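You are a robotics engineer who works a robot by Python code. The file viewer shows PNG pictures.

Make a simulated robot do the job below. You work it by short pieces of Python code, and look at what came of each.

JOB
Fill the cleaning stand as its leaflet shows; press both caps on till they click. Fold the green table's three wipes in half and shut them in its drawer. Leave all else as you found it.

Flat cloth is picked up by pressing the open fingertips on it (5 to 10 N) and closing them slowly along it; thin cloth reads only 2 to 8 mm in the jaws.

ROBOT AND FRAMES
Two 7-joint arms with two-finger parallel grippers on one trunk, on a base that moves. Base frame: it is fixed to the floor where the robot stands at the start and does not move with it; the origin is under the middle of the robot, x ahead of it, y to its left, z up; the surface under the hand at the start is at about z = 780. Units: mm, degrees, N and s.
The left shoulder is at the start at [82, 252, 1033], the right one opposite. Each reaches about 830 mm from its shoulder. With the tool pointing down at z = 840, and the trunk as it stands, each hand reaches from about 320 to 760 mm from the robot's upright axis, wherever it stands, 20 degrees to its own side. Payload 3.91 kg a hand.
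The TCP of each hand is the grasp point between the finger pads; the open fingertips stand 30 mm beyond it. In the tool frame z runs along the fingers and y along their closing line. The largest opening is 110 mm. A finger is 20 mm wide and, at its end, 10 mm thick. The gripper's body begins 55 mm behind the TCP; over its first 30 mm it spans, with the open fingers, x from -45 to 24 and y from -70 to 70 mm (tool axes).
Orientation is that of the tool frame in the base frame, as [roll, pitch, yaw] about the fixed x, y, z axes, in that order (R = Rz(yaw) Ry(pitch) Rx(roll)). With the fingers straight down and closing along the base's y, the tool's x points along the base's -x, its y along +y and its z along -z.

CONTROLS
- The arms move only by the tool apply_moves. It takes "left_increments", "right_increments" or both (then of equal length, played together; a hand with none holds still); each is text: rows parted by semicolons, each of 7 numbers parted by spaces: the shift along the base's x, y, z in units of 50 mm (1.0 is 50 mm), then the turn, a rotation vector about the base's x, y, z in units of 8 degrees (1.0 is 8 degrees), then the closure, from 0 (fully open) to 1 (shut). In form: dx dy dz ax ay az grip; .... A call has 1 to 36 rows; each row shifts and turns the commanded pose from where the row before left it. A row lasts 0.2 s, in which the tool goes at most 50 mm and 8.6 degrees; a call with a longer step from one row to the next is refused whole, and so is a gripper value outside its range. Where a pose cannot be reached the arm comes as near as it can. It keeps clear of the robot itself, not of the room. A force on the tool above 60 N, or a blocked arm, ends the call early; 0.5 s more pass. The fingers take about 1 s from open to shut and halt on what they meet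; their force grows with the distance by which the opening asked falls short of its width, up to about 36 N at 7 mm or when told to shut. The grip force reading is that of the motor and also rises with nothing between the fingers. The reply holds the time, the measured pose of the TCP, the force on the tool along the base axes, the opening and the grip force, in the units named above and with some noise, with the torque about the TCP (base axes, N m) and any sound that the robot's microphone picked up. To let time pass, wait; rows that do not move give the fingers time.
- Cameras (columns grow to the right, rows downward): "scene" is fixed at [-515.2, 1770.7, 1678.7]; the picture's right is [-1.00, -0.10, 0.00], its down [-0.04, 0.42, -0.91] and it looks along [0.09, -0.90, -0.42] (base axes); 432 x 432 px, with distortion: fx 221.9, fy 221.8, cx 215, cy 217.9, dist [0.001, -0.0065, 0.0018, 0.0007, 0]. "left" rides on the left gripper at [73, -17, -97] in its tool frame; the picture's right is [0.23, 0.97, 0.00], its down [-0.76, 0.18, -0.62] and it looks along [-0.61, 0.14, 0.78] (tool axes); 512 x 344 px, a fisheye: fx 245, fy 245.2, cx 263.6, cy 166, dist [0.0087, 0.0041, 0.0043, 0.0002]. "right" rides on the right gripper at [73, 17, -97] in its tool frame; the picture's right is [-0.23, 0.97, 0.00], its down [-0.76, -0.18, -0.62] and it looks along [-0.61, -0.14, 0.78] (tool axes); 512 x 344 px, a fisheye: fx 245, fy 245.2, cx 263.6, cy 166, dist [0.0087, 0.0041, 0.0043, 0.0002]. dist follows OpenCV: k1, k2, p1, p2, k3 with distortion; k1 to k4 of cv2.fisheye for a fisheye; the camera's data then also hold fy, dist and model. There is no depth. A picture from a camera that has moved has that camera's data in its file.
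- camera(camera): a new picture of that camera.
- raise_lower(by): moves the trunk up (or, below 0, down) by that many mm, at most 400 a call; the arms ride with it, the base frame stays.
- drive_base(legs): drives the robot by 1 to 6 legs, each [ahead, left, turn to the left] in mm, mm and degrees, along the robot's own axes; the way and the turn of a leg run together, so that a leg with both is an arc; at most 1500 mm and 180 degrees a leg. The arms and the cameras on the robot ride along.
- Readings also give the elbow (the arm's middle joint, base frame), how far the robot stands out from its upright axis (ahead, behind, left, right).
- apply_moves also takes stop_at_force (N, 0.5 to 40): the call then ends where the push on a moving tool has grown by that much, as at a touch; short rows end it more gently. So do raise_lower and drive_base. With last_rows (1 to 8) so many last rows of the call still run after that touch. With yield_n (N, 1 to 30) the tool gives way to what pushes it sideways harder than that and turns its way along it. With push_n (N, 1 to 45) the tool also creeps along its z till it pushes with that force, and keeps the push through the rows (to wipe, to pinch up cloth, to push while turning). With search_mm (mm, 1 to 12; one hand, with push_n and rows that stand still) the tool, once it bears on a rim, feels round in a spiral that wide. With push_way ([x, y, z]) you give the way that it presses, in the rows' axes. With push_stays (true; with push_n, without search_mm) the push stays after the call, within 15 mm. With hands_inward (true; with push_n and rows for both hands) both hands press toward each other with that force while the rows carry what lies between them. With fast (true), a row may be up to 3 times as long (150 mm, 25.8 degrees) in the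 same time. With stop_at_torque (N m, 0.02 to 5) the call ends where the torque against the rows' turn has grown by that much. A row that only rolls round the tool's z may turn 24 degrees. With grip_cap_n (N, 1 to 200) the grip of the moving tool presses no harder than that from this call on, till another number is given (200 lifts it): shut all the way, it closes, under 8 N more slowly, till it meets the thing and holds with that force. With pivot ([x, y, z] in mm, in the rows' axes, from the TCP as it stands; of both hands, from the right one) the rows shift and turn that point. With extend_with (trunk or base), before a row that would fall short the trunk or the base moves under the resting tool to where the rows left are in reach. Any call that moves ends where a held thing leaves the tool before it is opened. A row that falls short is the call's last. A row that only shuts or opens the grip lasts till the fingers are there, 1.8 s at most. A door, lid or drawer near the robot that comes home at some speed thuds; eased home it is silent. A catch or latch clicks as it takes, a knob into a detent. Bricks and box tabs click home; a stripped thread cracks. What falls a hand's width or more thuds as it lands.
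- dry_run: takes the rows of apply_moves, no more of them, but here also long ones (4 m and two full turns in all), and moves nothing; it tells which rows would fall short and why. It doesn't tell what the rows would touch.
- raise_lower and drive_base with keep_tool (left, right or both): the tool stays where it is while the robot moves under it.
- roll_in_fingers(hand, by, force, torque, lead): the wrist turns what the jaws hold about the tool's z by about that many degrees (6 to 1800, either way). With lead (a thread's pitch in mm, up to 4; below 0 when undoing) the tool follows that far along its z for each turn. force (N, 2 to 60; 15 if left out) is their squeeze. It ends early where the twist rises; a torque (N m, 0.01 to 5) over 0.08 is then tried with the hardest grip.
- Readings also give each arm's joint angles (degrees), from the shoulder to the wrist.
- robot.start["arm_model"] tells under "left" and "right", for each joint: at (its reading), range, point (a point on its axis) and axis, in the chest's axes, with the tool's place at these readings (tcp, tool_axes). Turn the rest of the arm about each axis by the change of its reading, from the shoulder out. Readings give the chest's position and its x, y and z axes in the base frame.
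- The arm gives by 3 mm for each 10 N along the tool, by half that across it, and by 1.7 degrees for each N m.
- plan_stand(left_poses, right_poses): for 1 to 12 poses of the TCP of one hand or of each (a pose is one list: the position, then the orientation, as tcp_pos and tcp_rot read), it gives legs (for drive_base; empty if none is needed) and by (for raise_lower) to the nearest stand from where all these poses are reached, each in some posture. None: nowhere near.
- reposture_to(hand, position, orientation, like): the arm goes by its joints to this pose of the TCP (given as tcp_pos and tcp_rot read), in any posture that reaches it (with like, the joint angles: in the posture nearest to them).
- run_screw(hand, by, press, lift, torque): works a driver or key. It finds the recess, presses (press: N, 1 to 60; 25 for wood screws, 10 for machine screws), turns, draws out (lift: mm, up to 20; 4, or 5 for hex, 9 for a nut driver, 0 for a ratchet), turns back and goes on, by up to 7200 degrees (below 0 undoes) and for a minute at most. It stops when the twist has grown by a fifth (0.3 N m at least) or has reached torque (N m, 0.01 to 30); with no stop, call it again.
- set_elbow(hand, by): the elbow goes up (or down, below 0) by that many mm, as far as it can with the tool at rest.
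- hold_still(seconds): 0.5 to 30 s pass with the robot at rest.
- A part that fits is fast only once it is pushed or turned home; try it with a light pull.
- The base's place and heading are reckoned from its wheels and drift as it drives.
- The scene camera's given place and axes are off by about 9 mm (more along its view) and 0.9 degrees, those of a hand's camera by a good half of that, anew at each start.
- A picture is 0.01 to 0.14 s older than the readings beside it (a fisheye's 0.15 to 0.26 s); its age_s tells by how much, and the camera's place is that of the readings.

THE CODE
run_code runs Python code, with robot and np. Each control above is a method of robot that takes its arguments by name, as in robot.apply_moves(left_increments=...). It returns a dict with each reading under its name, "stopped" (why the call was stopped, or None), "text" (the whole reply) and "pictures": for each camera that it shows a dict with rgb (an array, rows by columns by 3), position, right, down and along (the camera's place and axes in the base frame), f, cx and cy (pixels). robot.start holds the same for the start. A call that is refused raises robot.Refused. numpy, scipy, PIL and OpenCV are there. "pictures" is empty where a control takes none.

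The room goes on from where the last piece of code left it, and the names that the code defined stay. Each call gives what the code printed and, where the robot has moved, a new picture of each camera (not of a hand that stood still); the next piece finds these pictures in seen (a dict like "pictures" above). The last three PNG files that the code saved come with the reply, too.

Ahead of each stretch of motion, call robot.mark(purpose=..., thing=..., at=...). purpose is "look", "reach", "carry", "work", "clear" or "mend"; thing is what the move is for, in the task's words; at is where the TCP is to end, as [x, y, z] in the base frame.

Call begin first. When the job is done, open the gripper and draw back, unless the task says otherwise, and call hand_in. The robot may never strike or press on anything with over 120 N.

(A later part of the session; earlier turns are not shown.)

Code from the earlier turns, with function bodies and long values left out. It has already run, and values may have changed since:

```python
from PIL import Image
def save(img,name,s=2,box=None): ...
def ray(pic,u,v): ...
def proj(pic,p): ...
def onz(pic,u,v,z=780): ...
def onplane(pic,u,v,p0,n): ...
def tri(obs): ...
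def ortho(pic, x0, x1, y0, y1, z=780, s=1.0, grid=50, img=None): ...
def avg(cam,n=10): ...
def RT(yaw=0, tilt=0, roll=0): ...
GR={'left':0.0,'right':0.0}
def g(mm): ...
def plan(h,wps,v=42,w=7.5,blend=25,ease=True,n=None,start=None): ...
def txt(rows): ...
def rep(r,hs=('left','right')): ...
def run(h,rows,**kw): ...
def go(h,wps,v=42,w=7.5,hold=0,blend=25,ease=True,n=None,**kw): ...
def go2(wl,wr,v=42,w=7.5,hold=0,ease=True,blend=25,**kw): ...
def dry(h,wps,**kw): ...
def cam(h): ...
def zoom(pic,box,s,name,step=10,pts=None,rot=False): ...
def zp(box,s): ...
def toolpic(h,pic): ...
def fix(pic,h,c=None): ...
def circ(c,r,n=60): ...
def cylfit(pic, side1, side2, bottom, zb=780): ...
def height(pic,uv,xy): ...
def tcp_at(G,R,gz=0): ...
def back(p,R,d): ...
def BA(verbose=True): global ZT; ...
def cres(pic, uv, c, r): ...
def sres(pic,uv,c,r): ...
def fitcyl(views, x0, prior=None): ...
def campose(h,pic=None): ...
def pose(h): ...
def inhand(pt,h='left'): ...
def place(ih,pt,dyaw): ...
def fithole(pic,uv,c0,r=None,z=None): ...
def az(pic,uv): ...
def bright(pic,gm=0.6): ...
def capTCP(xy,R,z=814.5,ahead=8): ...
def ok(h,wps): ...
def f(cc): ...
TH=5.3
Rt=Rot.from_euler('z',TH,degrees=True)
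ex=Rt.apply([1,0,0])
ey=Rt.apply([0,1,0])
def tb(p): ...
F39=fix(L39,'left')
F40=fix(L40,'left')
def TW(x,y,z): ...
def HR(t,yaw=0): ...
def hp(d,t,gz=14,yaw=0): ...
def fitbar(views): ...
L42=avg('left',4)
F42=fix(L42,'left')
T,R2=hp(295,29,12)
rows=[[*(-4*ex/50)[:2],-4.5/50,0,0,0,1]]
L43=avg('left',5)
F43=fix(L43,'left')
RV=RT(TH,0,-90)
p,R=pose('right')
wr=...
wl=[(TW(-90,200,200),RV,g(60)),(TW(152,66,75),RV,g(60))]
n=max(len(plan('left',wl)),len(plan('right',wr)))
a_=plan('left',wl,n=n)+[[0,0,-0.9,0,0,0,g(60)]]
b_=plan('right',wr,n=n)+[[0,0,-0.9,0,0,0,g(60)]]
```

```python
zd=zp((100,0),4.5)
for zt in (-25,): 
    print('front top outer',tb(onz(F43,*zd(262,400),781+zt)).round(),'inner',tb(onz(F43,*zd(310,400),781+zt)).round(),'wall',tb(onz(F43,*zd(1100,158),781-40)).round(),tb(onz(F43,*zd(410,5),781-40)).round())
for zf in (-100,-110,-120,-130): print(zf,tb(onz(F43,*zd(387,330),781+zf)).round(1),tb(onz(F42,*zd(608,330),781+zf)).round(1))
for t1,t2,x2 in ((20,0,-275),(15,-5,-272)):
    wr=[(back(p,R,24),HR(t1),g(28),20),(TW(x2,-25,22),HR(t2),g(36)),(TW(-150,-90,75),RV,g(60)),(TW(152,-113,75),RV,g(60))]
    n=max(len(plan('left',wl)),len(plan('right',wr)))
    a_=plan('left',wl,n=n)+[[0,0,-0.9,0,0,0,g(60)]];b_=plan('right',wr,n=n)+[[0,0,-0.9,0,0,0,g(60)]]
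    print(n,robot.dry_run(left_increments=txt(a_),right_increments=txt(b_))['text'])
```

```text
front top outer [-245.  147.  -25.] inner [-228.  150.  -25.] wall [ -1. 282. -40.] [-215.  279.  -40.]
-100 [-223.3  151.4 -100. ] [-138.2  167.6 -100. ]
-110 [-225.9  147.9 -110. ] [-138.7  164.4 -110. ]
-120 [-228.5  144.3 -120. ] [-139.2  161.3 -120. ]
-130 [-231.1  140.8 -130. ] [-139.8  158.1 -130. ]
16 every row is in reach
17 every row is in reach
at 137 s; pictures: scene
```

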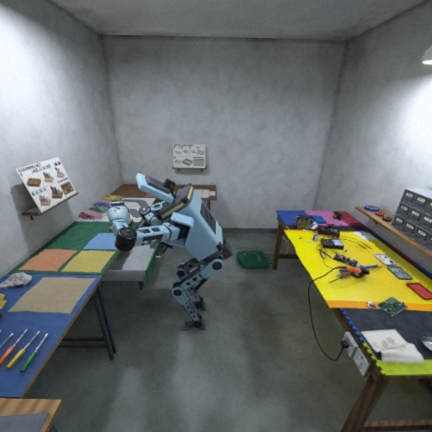

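```python
wr=[(back(p,R,24),HR(20),g(27),20),(TW(-284,-25,25),HR(-2),g(30)),(TW(-150,-90,80),RV,g(60)),(TW(152,-113,75),RV,g(60))]
n=max(len(plan('left',wl)),len(plan('right',wr)))
t=robot.dry_run(left_increments=txt(plan('left',wl,n=n)),right_increments=txt(plan('right',wr,n=n)))['text'];print(t)
assert 'every row' in t
robot.mark(purpose='clear',thing='drawer handle',at=list(wr[1][0].round()))
run('right',[[0,0,0,0,0,0,g(26)]],grip_cap_n=200)
robot.mark(purpose='reach',thing='blue wipe',at=list(TW(152,-113,30).round()))
r=go2(wl,wr,hold=1,blend=6,grip_cap_n=200)
def torth(pic,x0,x1,y0,y1,z=0,s=2.0,grid=50):
    q=dict(pic);q['position']=tb(pic['position'])
    for k in ('right','down','along'): q[k]=Rt.inv().apply(pic[k])
    return ortho(q,x0,x1,y0,y1,z=z,s=s,grid=grid)
L44=avg('left',4);F44=fix(L44,'left');R14=avg('right',4);FR14=fix(R14,'right')
Image.fromarray(np.hstack([torth(bright(F44,.8),-20,320,-150,160,s=2.5),torth(bright(FR14,.8),-20,320,-200,-20,z=2,s=2.5)])).save('a.png')
print(tb(pose('left')[0]),tb(pose('right')[0]))
```

```text
every row is in reach
t=138.1 stopped: None | right joints allow a turn about the tool's z of: [120.0, -30.0]
  right [7.2, 334.6, 717.4] [150.3, 0.5, 95.1] F [-0.2, 1.1, -0.7] M [-0.12, -0.07, -0.07] gap 25.6 gf 0.2 elb [174.9, 185.1, 962.0] J [113.9, -9.3, -121.1, 136.2, -132.3, 104.1, 61.1]
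t=142.1 stopped: None | left joints allow a turn about the tool's z of: [110.0, -230.0] right joints allow a turn about the tool's z of: [220.0, -110.0]
  left [438.4, 452.0, 855.8] [-179.7, 0.0, 95.4] F [0.1, 0.3, 0.3] M [-0.03, 0.01, 0.01] gap 60.8 gf 0.0 elb [155.9, 574.9, 1042.1] J [125.5, -0.9, -91.6, 33.2, 92.4, -90.7, -55.6]
  right [455.0, 273.0, 851.2] [-178.9, -0.6, 94.7] F [-0.7, 0.3, -0.2] M [-0.03, -0.1, 0.01] gap 60.4 gf 0.0 elb [200.0, 103.0, 1035.9] J [124.2, 6.1, -88.9, 39.6, -89.5, 91.5, -56.0]
[152.23903445  65.76051763  74.9827125 ] [ 150.83363137 -111.96396726   69.72769836]
at 142 s; pictures: scene, right, left, a.png
```

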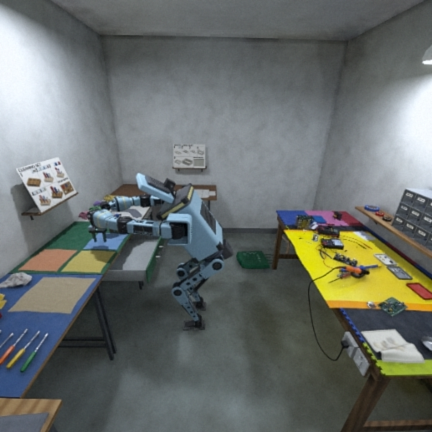

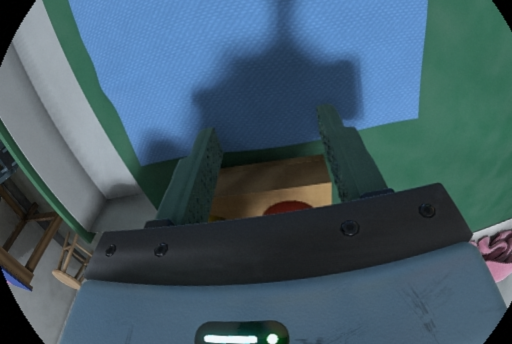

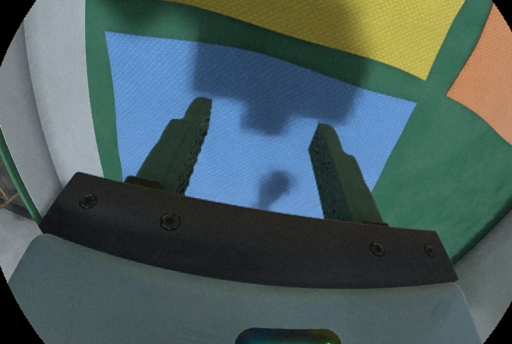

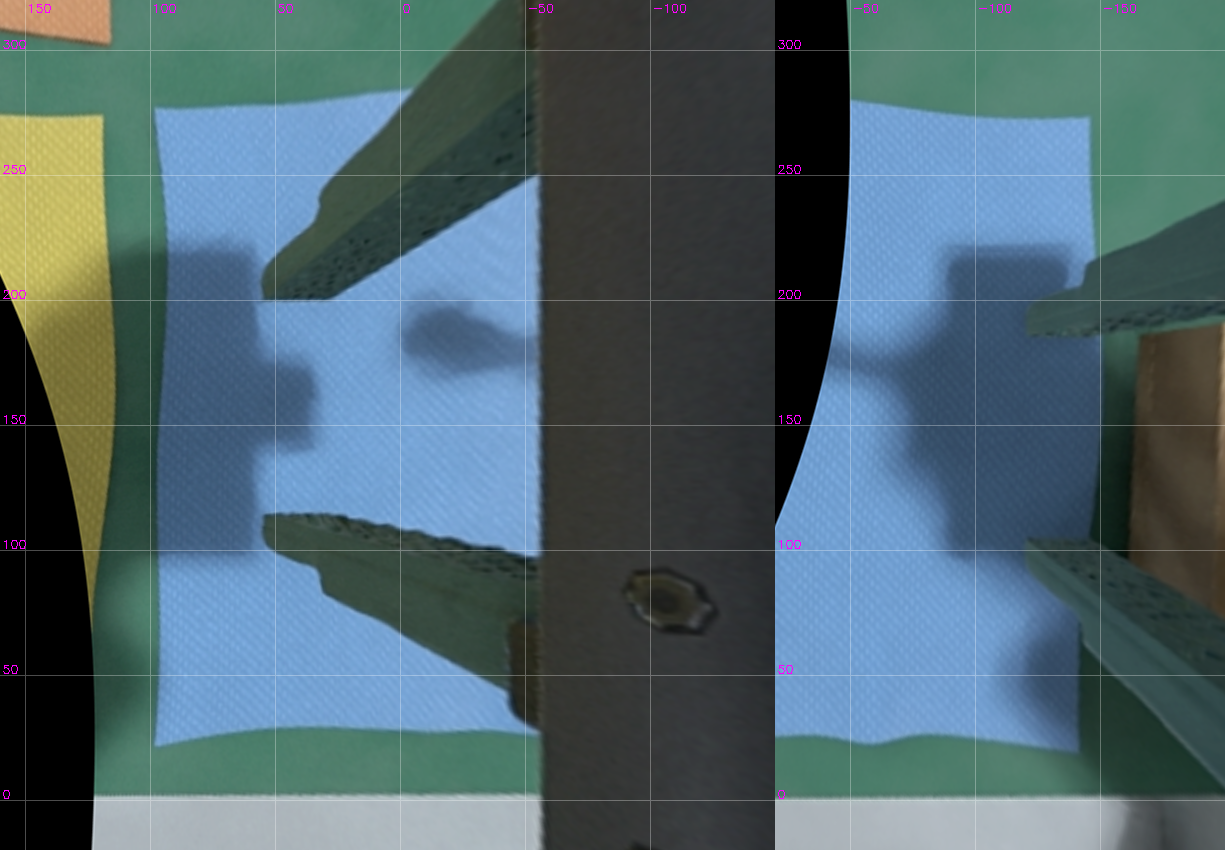

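```python
robot.mark(purpose='reach',thing='blue wipe',at=list(TW(151.5,66,31).round()))
r=go2([(TW(151.5,66,37),RV,g(60))],[(TW(148,-113,39),RV,g(60))],v=20)
def both(rl,rr,**kw):
    r=robot.apply_moves(left_increments=txt(rl),right_increments=txt(rr),**kw);GR['left']=rl[-1][6];GR['right']=rr[-1][6]; return rep(r)
still=lambda gg,n:[[0,0,0,0,0,0,gg]]*n
r=both(still(g(60),6),still(g(60),6),push_n=7)
print(tb(pose('left')[0]),tb(pose('right')[0]))
```

```text
t=143.1 stopped: None | left joints allow a turn about the tool's z of: [110.0, -220.0] right joints allow a turn about the tool's z of: [220.0, -110.0]
  left [437.0, 452.3, 817.8] [179.9, 0.0, 95.1] F [0.2, 0.3, 0.2] M [-0.02, 0.03, 0.02] gap 60.8 gf 0.1 elb [156.0, 579.0, 1022.1] J [121.9, -0.2, -91.8, 34.8, 90.3, -87.4, -55.1]
  right [452.1, 271.7, 820.7] [179.9, -0.1, 95.2] F [-0.7, 0.6, -0.2] M [-0.08, -0.09, 0.01] gap 60.4 gf 0.0 elb [201.0, 93.1, 1021.0] J [121.7, 7.7, -90.0, 43.5, -91.2, 88.1, -54.2]
t=144.4 stopped: None | left joints allow a turn about the tool's z of: [110.0, -220.0] right joints allow a turn about the tool's z of: [220.0, -110.0]
  left [436.4, 452.1, 811.9] [-179.9, 0.0, 95.0] F [-0.7, 0.5, 6.8] M [0.0, 0.12, 0.0] gap 58.0 gf 1.1 elb [156.0, 576.9, 1018.0] J [121.3, -0.5, -91.7, 34.0, 90.0, -87.0, -55.5]
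  right [452.3, 271.5, 814.2] [180.0, -0.2, 95.2] F [1.5, 0.1, 8.9] M [-0.08, 0.19, 0.01] gap 60.0 gf 0.1 elb [200.0, 95.1, 1017.0] J [121.0, 7.4, -90.1, 42.6, -91.4, 87.6, -54.8]
[150.45126577  65.93769335  31.22247504] [ 148.13738989 -113.50781984   32.9024449 ]
at 144 s; pictures: scene, right, left
```

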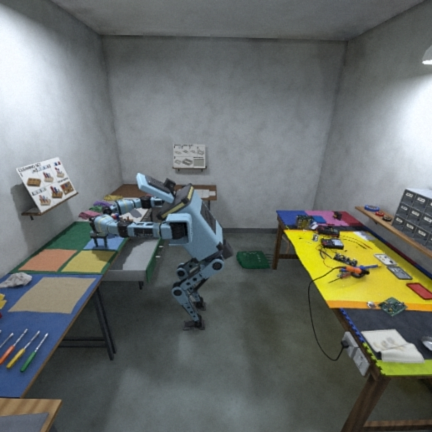

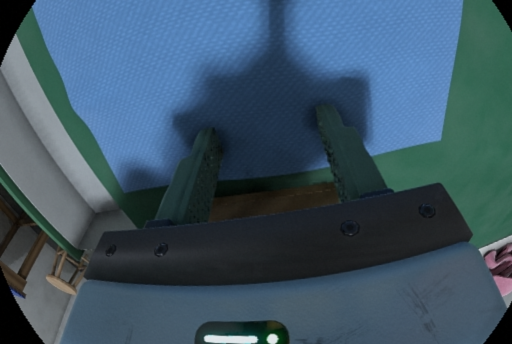

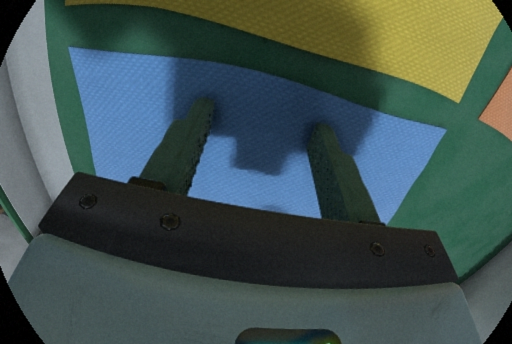

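```python
robot.mark(purpose='work',thing='blue wipe',at=list(TW(151,66,31).round()))
def rotrow(deg,gg): return [[0,0,0,*(ey*deg/8),gg]]
r=both(rotrow(0.15,g(60))+still(g(60),2),rotrow(0.7,g(60))+still(g(60),2),push_n=7)
```

```text
t=145.4 stopped: None | left joints allow a turn about the tool's z of: [110.0, -220.0] right joints allow a turn about the tool's z of: [220.0, -110.0]
  left [436.6, 452.1, 811.9] [-179.9, 0.0, 95.0] F [-2.2, 0.5, 6.6] M [0.01, 0.15, 0.01] gap 58.0 gf 1.2 elb [156.0, 576.9, 1018.0] J [121.3, -0.6, -91.6, 33.9, 90.0, -87.1, -55.6]
  right [452.3, 271.5, 814.1] [-179.6, -0.2, 95.3] F [3.4, 0.2, 6.9] M [-0.04, 0.01, 0.0] gap 60.0 gf 0.0 elb [200.0, 96.0, 1017.0] J [121.0, 7.1, -90.1, 42.1, -91.2, 87.9, -55.2]
at 145 s; pictures: scene
```

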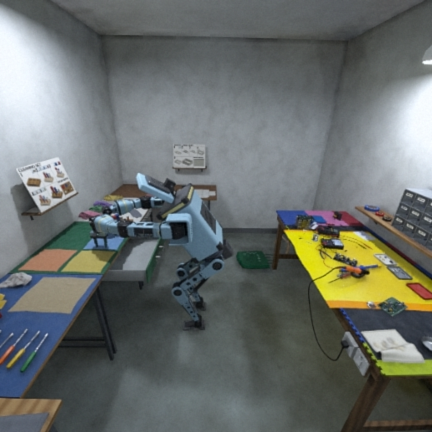

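```python
cl=[[0,0,0,0,0,0,x] for x in np.linspace(g(54),1,9)]+still(1,2)
r=both(still(g(60),2)+cl,rotrow(0.5,g(60))+still(g(60),1)+cl,push_n=7)
L45=avg('left',3);F45=fix(L45,'left');R15=avg('right',3);FR15=fix(R15,'right')
Image.fromarray(np.hstack([torth(bright(F45,.8),-20,320,-100,160,s=2.5),torth(bright(FR15,.8),-20,320,-200,-20,z=2,s=2.5)])).save('a.png')
```

```text
t=148.9 stopped: None | left joints allow a turn about the tool's z of: [110.0, -220.0] right joints allow a turn about the tool's z of: [220.0, -110.0]
  left [437.1, 451.5, 811.9] [179.9, 0.0, 95.2] F [-1.4, 0.4, 7.8] M [0.01, 0.08, 0.01] gap 2.8 gf 35.7 elb [156.2, 575.9, 1018.0] J [121.2, -0.7, -91.5, 33.8, 89.6, -87.0, -55.4]
  right [452.0, 272.2, 814.1] [-179.1, -0.2, 95.1] F [2.0, 0.9, 6.4] M [-0.02, -0.16, -0.01] gap 2.4 gf 36.0 elb [200.0, 100.0, 1017.0] J [121.0, 6.5, -90.0, 40.8, -91.0, 88.3, -55.6]
at 149 s; pictures: scene, right, left, a.png
```

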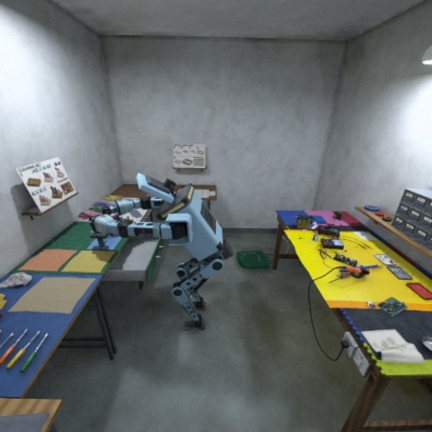

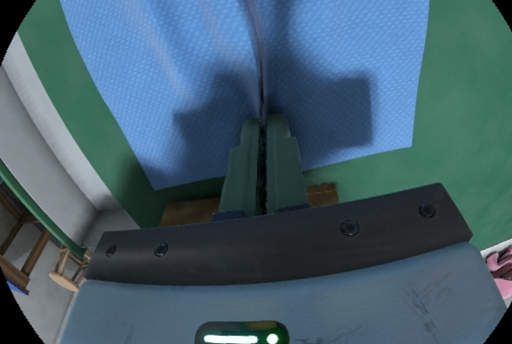

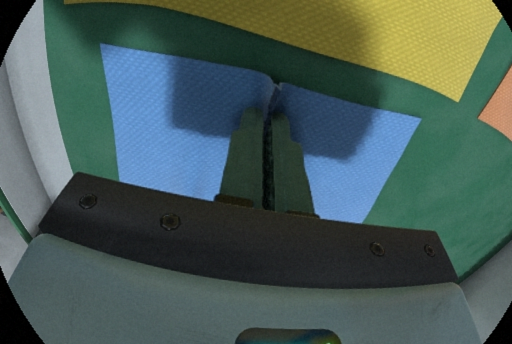

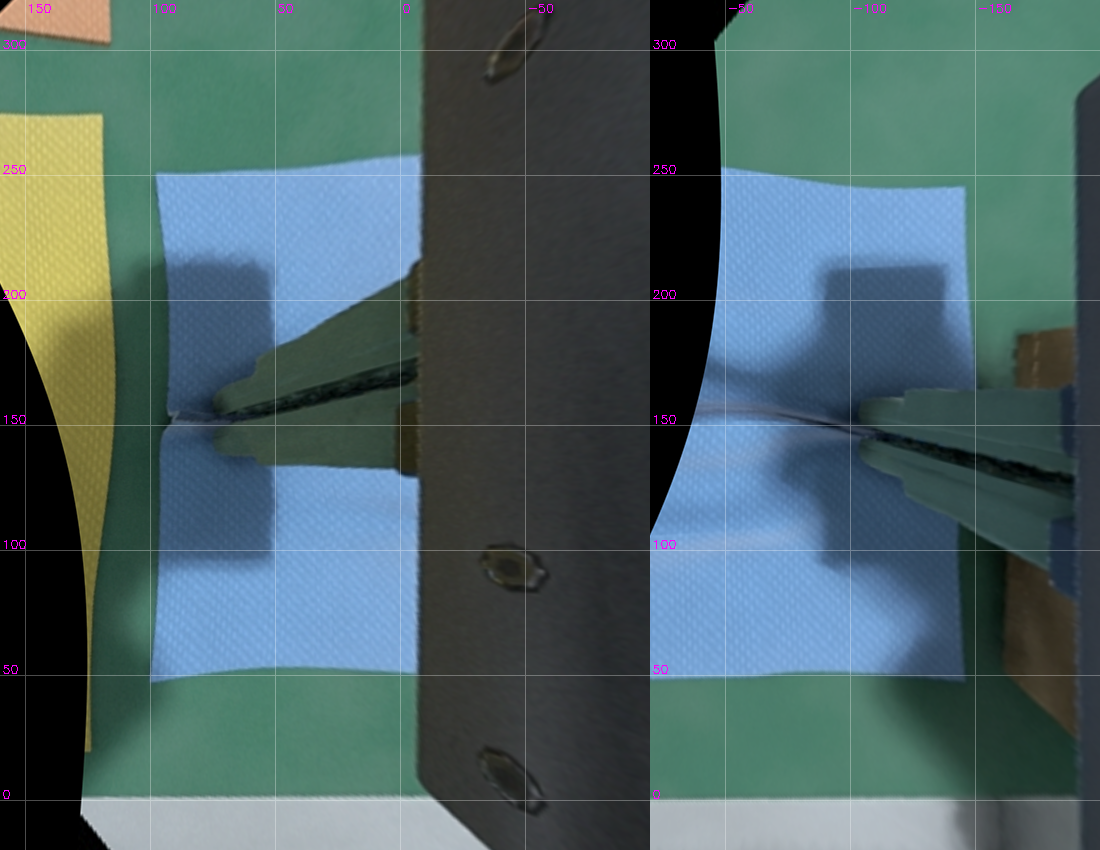

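```python
def pair(x,yc,z,hw=89.7,t=0,gg=1,v=None):
    e=(v,) if v else ()
    return (TW(x+1,yc+hw,z),HR(t),gg)+e,(TW(x-1,yc-hw,z+2),HR(t),gg)+e
def gopair(seq,**kw):
    pl=[pair(**s) for s in seq]; return go2([a for a,b in pl],[b for a,b in pl],**kw)
def drypair(seq,**kw):
    pl=[pair(**s) for s in seq]; wl=[a for a,b in pl];wr=[b for a,b in pl]
    n=max(len(plan('left',wl,**kw)),len(plan('right',wr,**kw)))
    t=robot.dry_run(left_increments=txt(plan('left',wl,n=n,**kw)),right_increments=txt(plan('right',wr,n=n,**kw)))['text'];print(n,t);return 'every row' in t
s1=[dict(x=135,yc=-24,z=90,v=20),dict(x=95,yc=-24,z=150,v=22)]
s2=[dict(x=10,yc=-28,z=152),dict(x=-50,yc=-130,z=140),dict(x=-55,yc=-135,z=40)]
assert drypair([{k:v for k,v in s.items() if k!='v'} for s in s1]+s2+[dict(x=-175,yc=-135,z=-85)])
robot.mark(purpose='work',thing='blue wipe',at=list(TW(95,66,150).round()))
r=gopair(s1,hold=1)
L46=avg('left',3);F46=fix(L46,'left');R16=avg('right',3);FR16=fix(R16,'right')
Image.fromarray(np.vstack([zoom(bright(F46,.7),(60,0,460,230),3,None,step=20),zoom(bright(FR16,.7),(60,0,460,230),3,None,step=20)])).save('a.png')
```

```text
16 every row is in reach
t=150.8 stopped: None | left joints allow a turn about the tool's z of: [130.0, -210.0] right joints allow a turn about the tool's z of: [210.0, -130.0]
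  left [381.3, 447.0, 927.3] [-179.7, -0.1, 95.1] F [0.1, -0.5, 0.4] M [-0.03, 0.01, 0.01] gap 2.8 gf 35.8 elb [147.0, 642.0, 1075.9] J [131.2, 10.8, -87.0, 60.9, 94.3, -97.5, -39.5]
  right [397.9, 265.5, 929.6] [-179.3, 0.1, 95.2] F [-0.6, 0.8, -0.4] M [0.0, -0.08, 0.01] gap 2.4 gf 35.4 elb [196.1, 38.8, 1073.0] J [130.7, 17.0, -85.8, 65.1, -86.2, 98.8, -41.4]
at 153 s; pictures: scene, right, left, a.png
```

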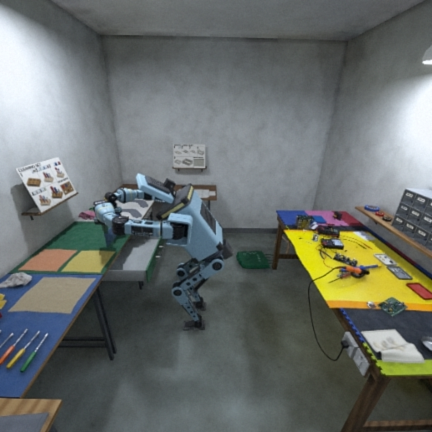

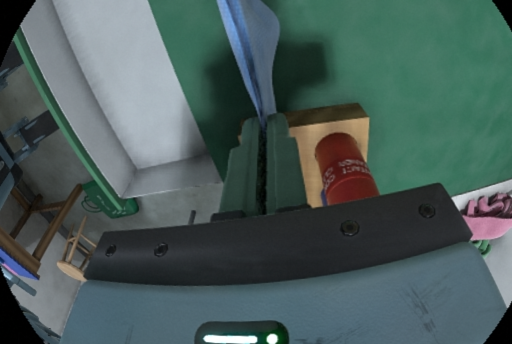

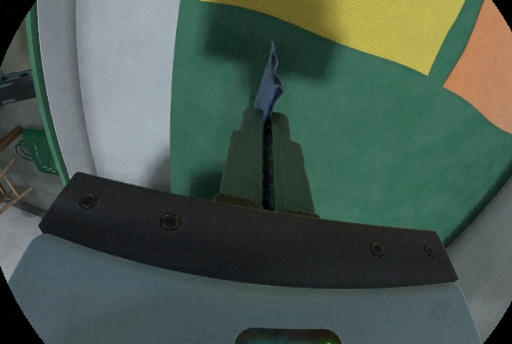

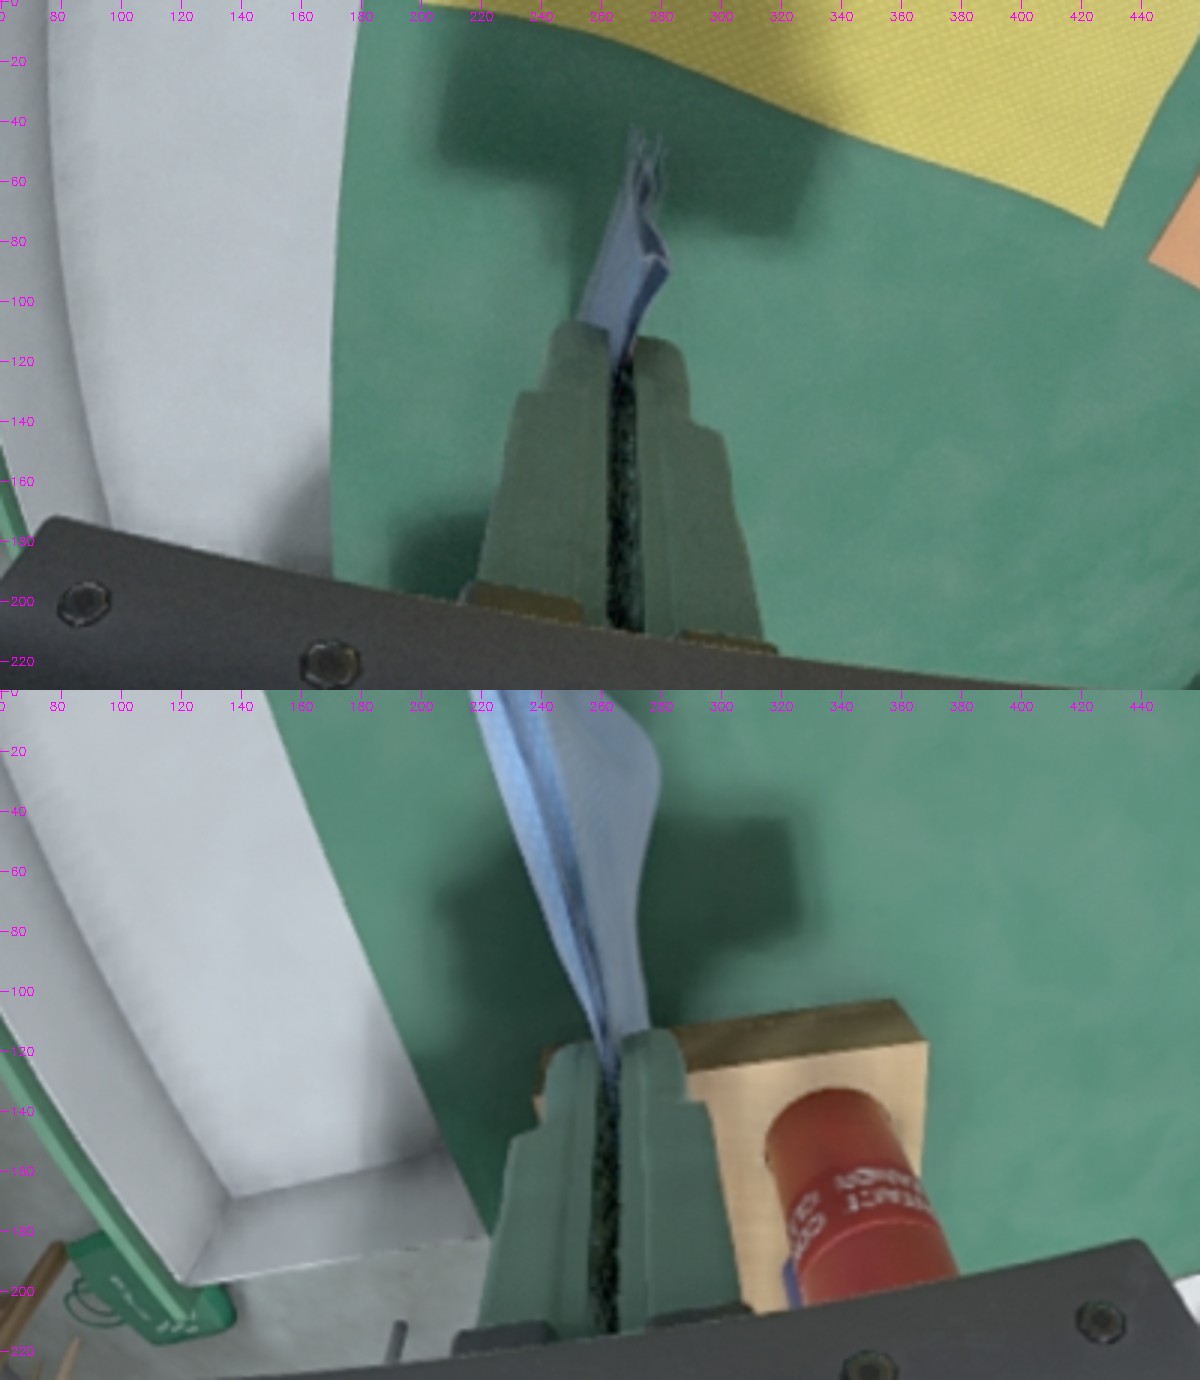

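```python
z3_=zp((60,0),3)
print('floor front edge');x=fitbar([(F46,[z3_(49,100),z3_(62,300),z3_(106,510)]),(F43,[zd(420,30),zd(387,330),zd(381,480)]),(FR16,[z3_(30,880-690),z3_(130,1050-690),z3_(215,1175-690)])])
zf=x[1]
print('corner',tb(onz(FR16,*z3_(231,1197-690),781+zf)).round(),tb(onz(FR16,*z3_(400,1162-690),781+zf)).round())
print('side wall top',tb(onplane(FR16,*z3_(350,1257-690),onz(FR16,*z3_(400,1162-690),781+zf),ey)).round())
zoom(bright(FR14,.7),(40,120,200,260),6,'a.png',pts=[onz(FR16,*z3_(231,1197-690),781+zf)])
```

```text
floor front edge
[-224.6 -108.6] [-6.4 -3.8 -5.2  4.   0.9 -2.4 11.2  4.1 -2.1]
corner [-220. -268. -109.] [ -84. -269. -109.]
side wall top [ -93. -269.  -26.]
at 153 s; pictures: a.png
```

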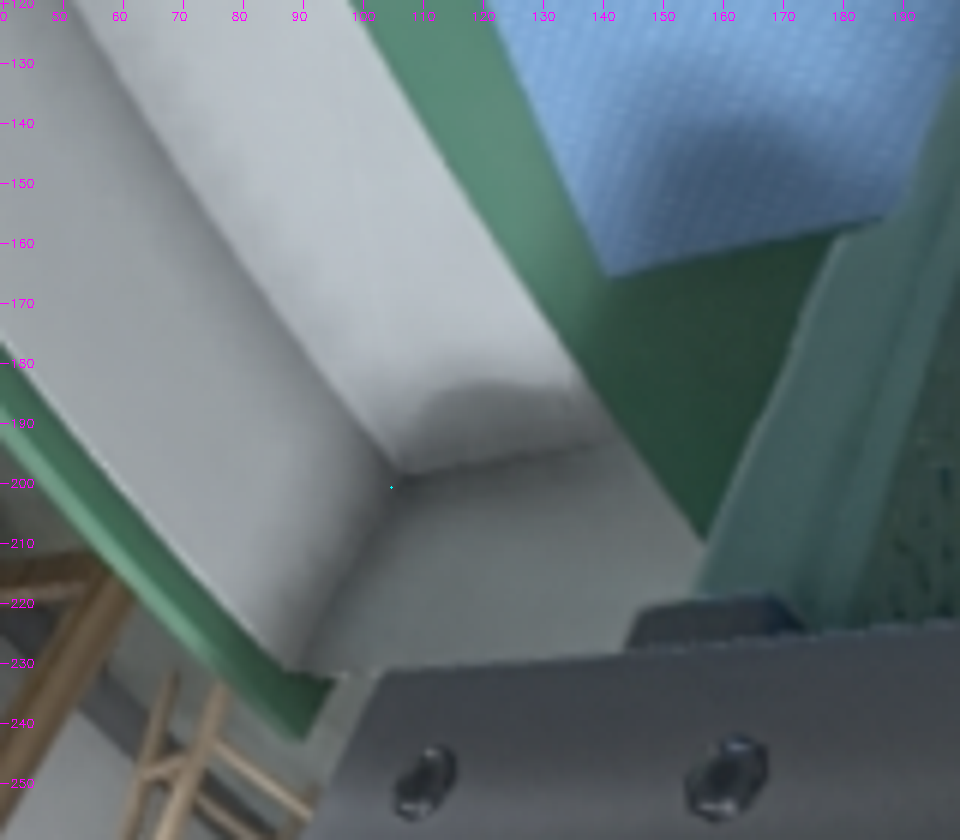

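```python
robot.mark(purpose='carry',thing='blue wipe',at=list(TW(-165,-45,-80).round()))
r=gopair([dict(x=5,yc=-28,z=150),dict(x=-48,yc=-125,z=130),dict(x=-50,yc=-135,z=50)],v=30,hold=2)
L47=avg('left',4);F47=fix(L47,'left');R17=avg('right',4);FR17=fix(R17,'right')
Image.fromarray(np.vstack([zoom(bright(F47,.8),(60,0,460,230),3.2,None,step=20),zoom(bright(FR17,.8),(60,0,460,230),3.2,None,step=20)])).save('a.png')
print(tb(pose('left')[0]),tb(pose('right')[0]))
```

```text
t=155.4 stopped: None | left joints allow a turn about the tool's z of: [160.0, -180.0] right joints allow a turn about the tool's z of: [190.0, -140.0]
  left [248.6, 323.1, 830.6] [-180.0, 0.4, 95.6] F [0.2, -0.2, 0.3] M [-0.02, 0.03, 0.0] gap 2.8 gf 36.0 elb [154.0, 617.8, 1031.2] J [123.6, 6.5, -91.9, 89.3, 89.8, -87.7, -6.6]
  right [264.2, 142.2, 833.0] [-179.9, 0.4, 95.2] F [-0.7, 0.8, 0.0] M [-0.04, -0.11, 0.0] gap 2.4 gf 35.6 elb [125.9, -131.9, 1022.0] J [120.8, 49.3, -88.0, 113.2, -92.1, 90.9, -26.2]
[-48.68761525 -45.42012896  49.85368997] [ -50.88927482 -225.03478777   51.79524241]
at 156 s; pictures: scene, right, left, a.png
```

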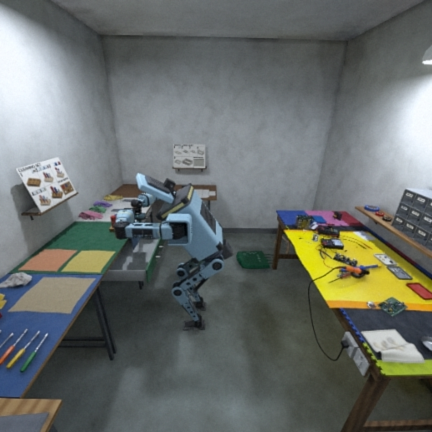

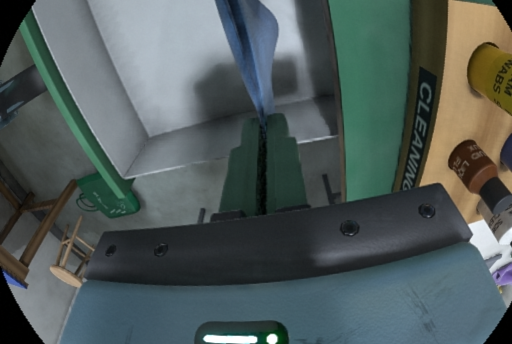

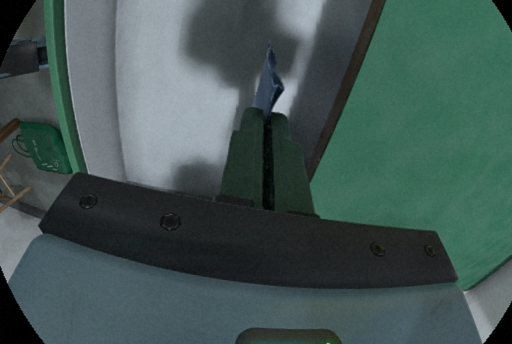

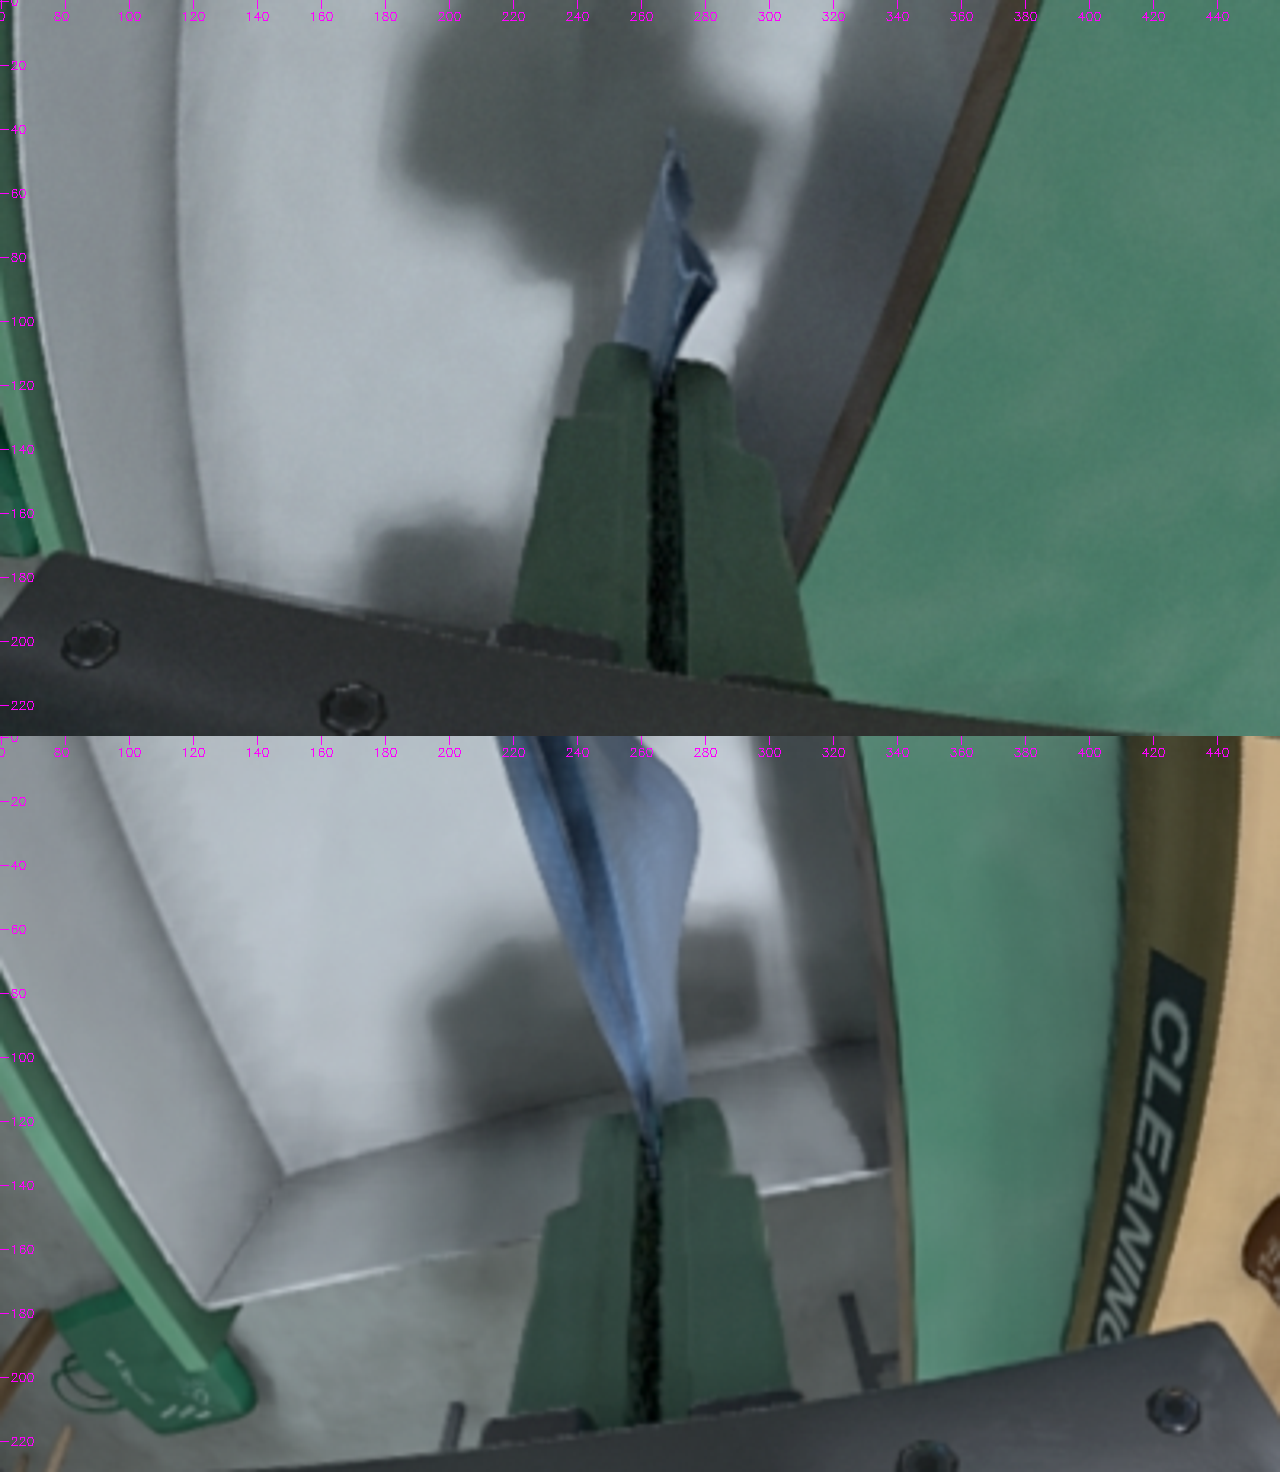

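```python
z32=zp((60,0),3.2);z6_=zp((40,120),6)
q,e=tri([(FR17,*z32(283,1175-736)),(FR16,*z3_(231,1197-690)),(FR14,*z6_(398,472))]);print(tb(q).round(1),e)
q,e=tri([(FR17,*z32(283,1175-736)),(FR16,*z3_(231,1197-690)),(FR14,*z6_(398,472)),(F47,*z32(213,579))]);print(tb(q).round(1),e)
q,e=tri([(FR17,*z32(208,1303-736)),(FR16,*z3_(187,1283-690)),(FR14,*z6_(290,668))]);print('top',tb(q).round(1),e)
print('cloth corner L',tb(onplane(F47,*z32(671,130),TW(0,-14,0),ey)).round(1))
```

```text
[-237.4 -279.2 -127.9] [1.5 0.7 2. ]
[-232.8 -276.5 -124.6] [2.2 1.7 1.9 3.2]
top [-229.4 -276.8  -36.6] [1.2 1.1 2.3]
cloth corner L [-50.8 -14.  -89.5]
at 156 s; pictures: none, as the robot has not moved
```

```python
lay=[dict(x=-35,yc=-130,z=24,t=8),dict(x=-60,yc=-130,z=0,t=9),dict(x=-150,yc=-130,z=-83,t=10)]
assert drypair(lay+[dict(x=-172,yc=-130,z=-50,t=10),dict(x=-175,yc=-130,z=40,t=5)])
r=gopair(lay,v=14,hold=2)
L48=avg('left',4);F48=fix(L48,'left');R18=avg('right',4);FR18=fix(R18,'right')
Image.fromarray(np.vstack([zoom(bright(F48,.8),(60,0,460,230),3.2,None,step=20),zoom(bright(FR18,.8),(60,0,460,230),3.2,None,step=20)])).save('a.png')
print(tb(pose('left')[0]),tb(pose('right')[0]))
```

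```text
9 every row is in reach
t=159.2 stopped: None | left joints allow a turn about the tool's z of: [200.0, -180.0] right joints allow a turn about the tool's z of: [190.0, -180.0]
  left [148.3, 318.9, 697.7] [170.6, 0.1, 95.2] F [0.8, 0.3, 0.8] M [-0.05, 0.16, 0.01] gap 2.8 gf 36.0 elb [146.0, 613.8, 959.9] J [112.7, 5.9, -106.3, 108.6, 64.2, -80.1, 18.0]
  right [164.1, 138.6, 699.9] [170.2, 0.0, 95.3] F [-0.2, 0.6, -0.6] M [-0.06, 0.0, -0.01] gap 2.4 gf 36.9 elb [87.9, -160.9, 958.9] J [104.7, 55.7, -100.5, 133.6, -126.3, 77.8, -6.7]
[-148.76378202  -39.94387538  -83.07768509] [-151.27690639 -219.23873574  -81.29484344]
at 159 s; pictures: scene, right, left, a.png
```

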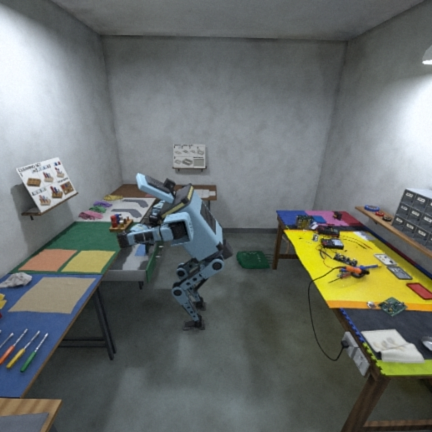

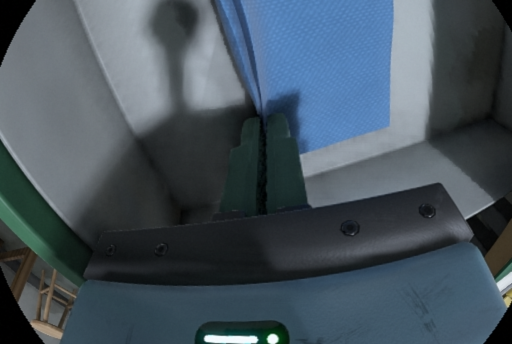

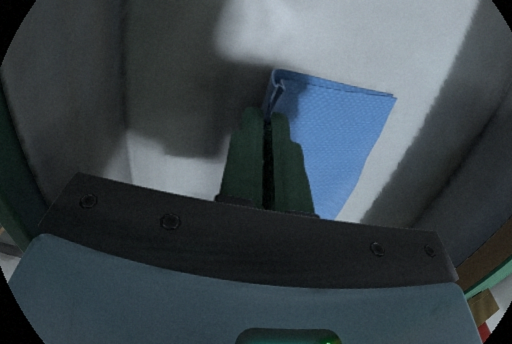

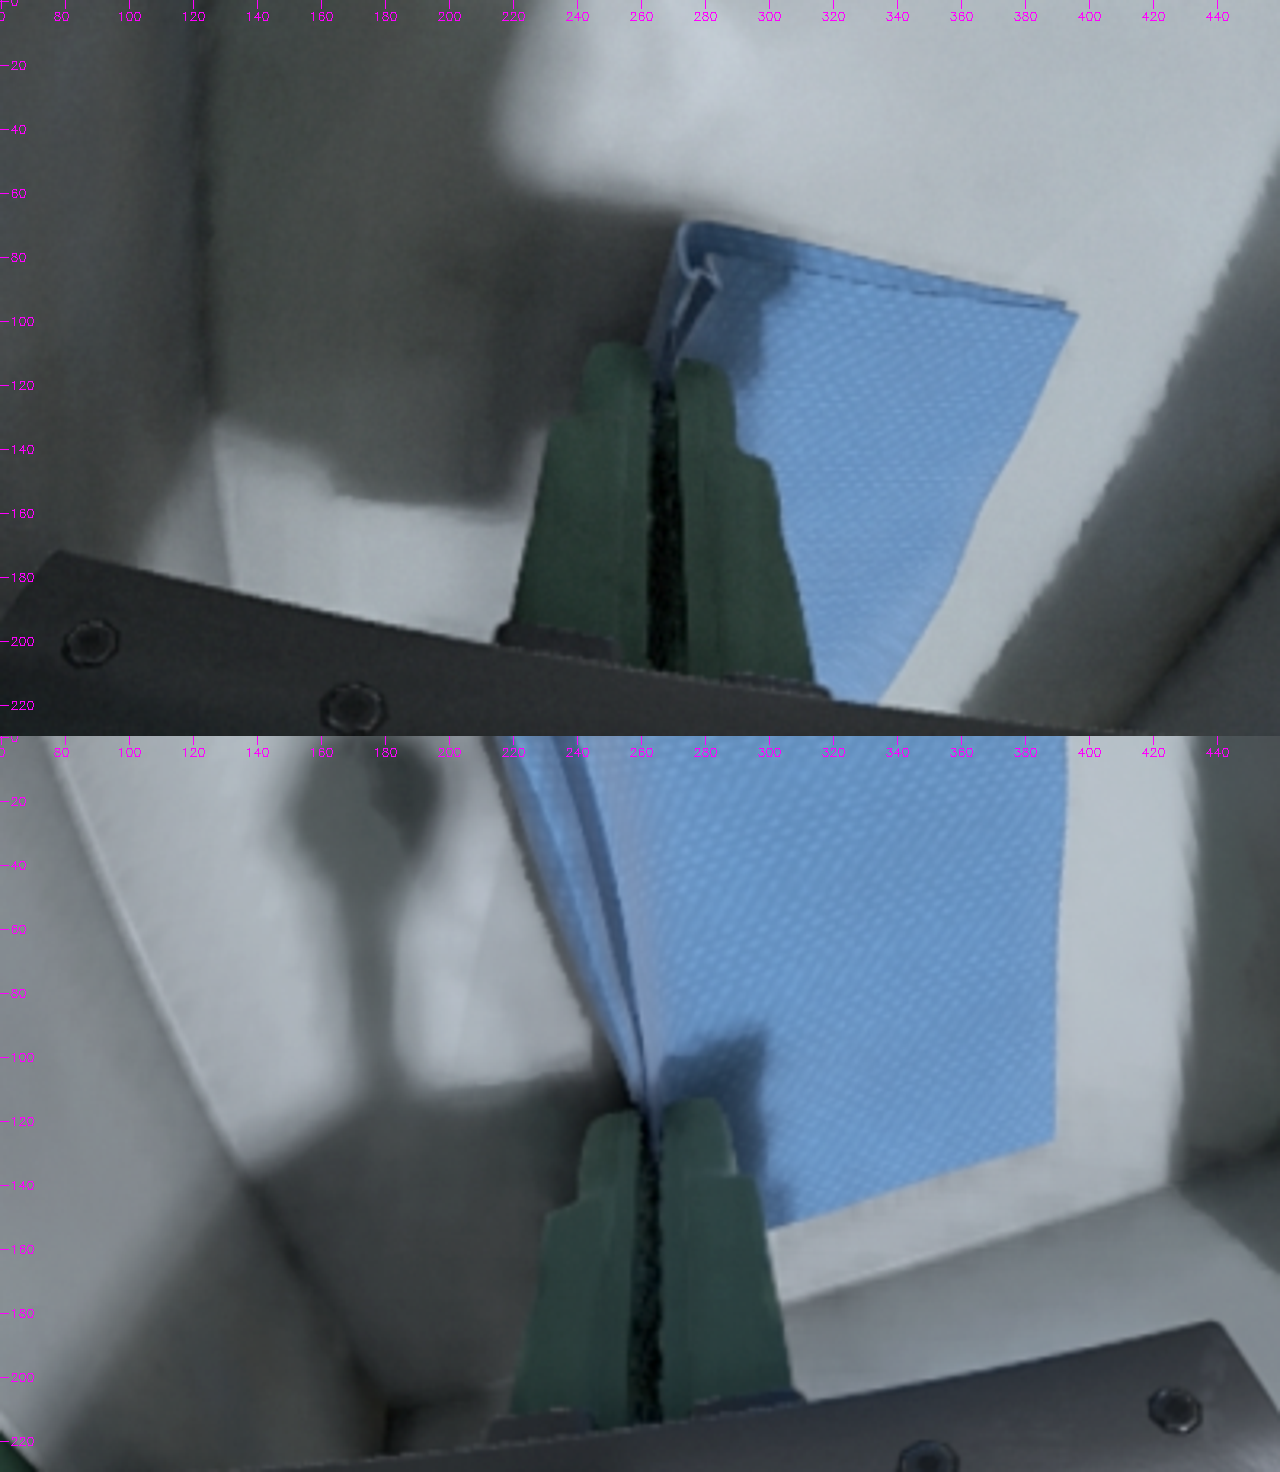

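```python
robot.mark(purpose='clear',thing='blue wipe',at=list(TW(-175,-40,70).round()))
rel=[dict(x=-155,yc=-130,z=-78,t=6,gg=g(16),v=5),dict(x=-166,yc=-130,z=-70,t=0,gg=g(30),v=8),dict(x=-184,yc=-130,z=-50,t=0,gg=g(38),v=14),dict(x=-165,yc=-110,z=80,t=0,gg=g(60),v=35)]
r=gopair(rel,hold=1,blend=3)
L49=avg('left',4);F49=fix(L49,'left');R19=avg('right',4);FR19=fix(R19,'right')
Image.fromarray(np.hstack([torth(bright(F49,.8),-250,30,-300,50,z=-122,s=2.4),torth(bright(FR19,.8),-250,30,-300,-100,z=-122,s=2.4)])).save('a.png')
```

```text
t=162.0 stopped: None | left joints allow a turn about the tool's z of: [180.0, -160.0] right joints allow a turn about the tool's z of: [180.0, -160.0]
  left [131.0, 337.2, 860.9] [180.0, 0.1, 95.0] F [0.0, 0.0, 0.2] M [0.0, 0.01, 0.0] gap 60.8 gf 0.1 elb [149.9, 646.0, 1045.1] J [125.9, 11.3, -88.5, 115.4, 92.6, -90.8, 14.0]
  right [147.7, 156.8, 864.0] [-179.7, -0.2, 95.5] F [-0.6, 0.4, -0.6] M [-0.05, -0.09, 0.01] gap 60.8 gf 0.1 elb [111.9, -150.1, 1033.0] J [123.5, 53.2, -84.8, 136.7, -86.4, 93.3, -6.7]
at 162 s; pictures: scene, right, left, a.png
```

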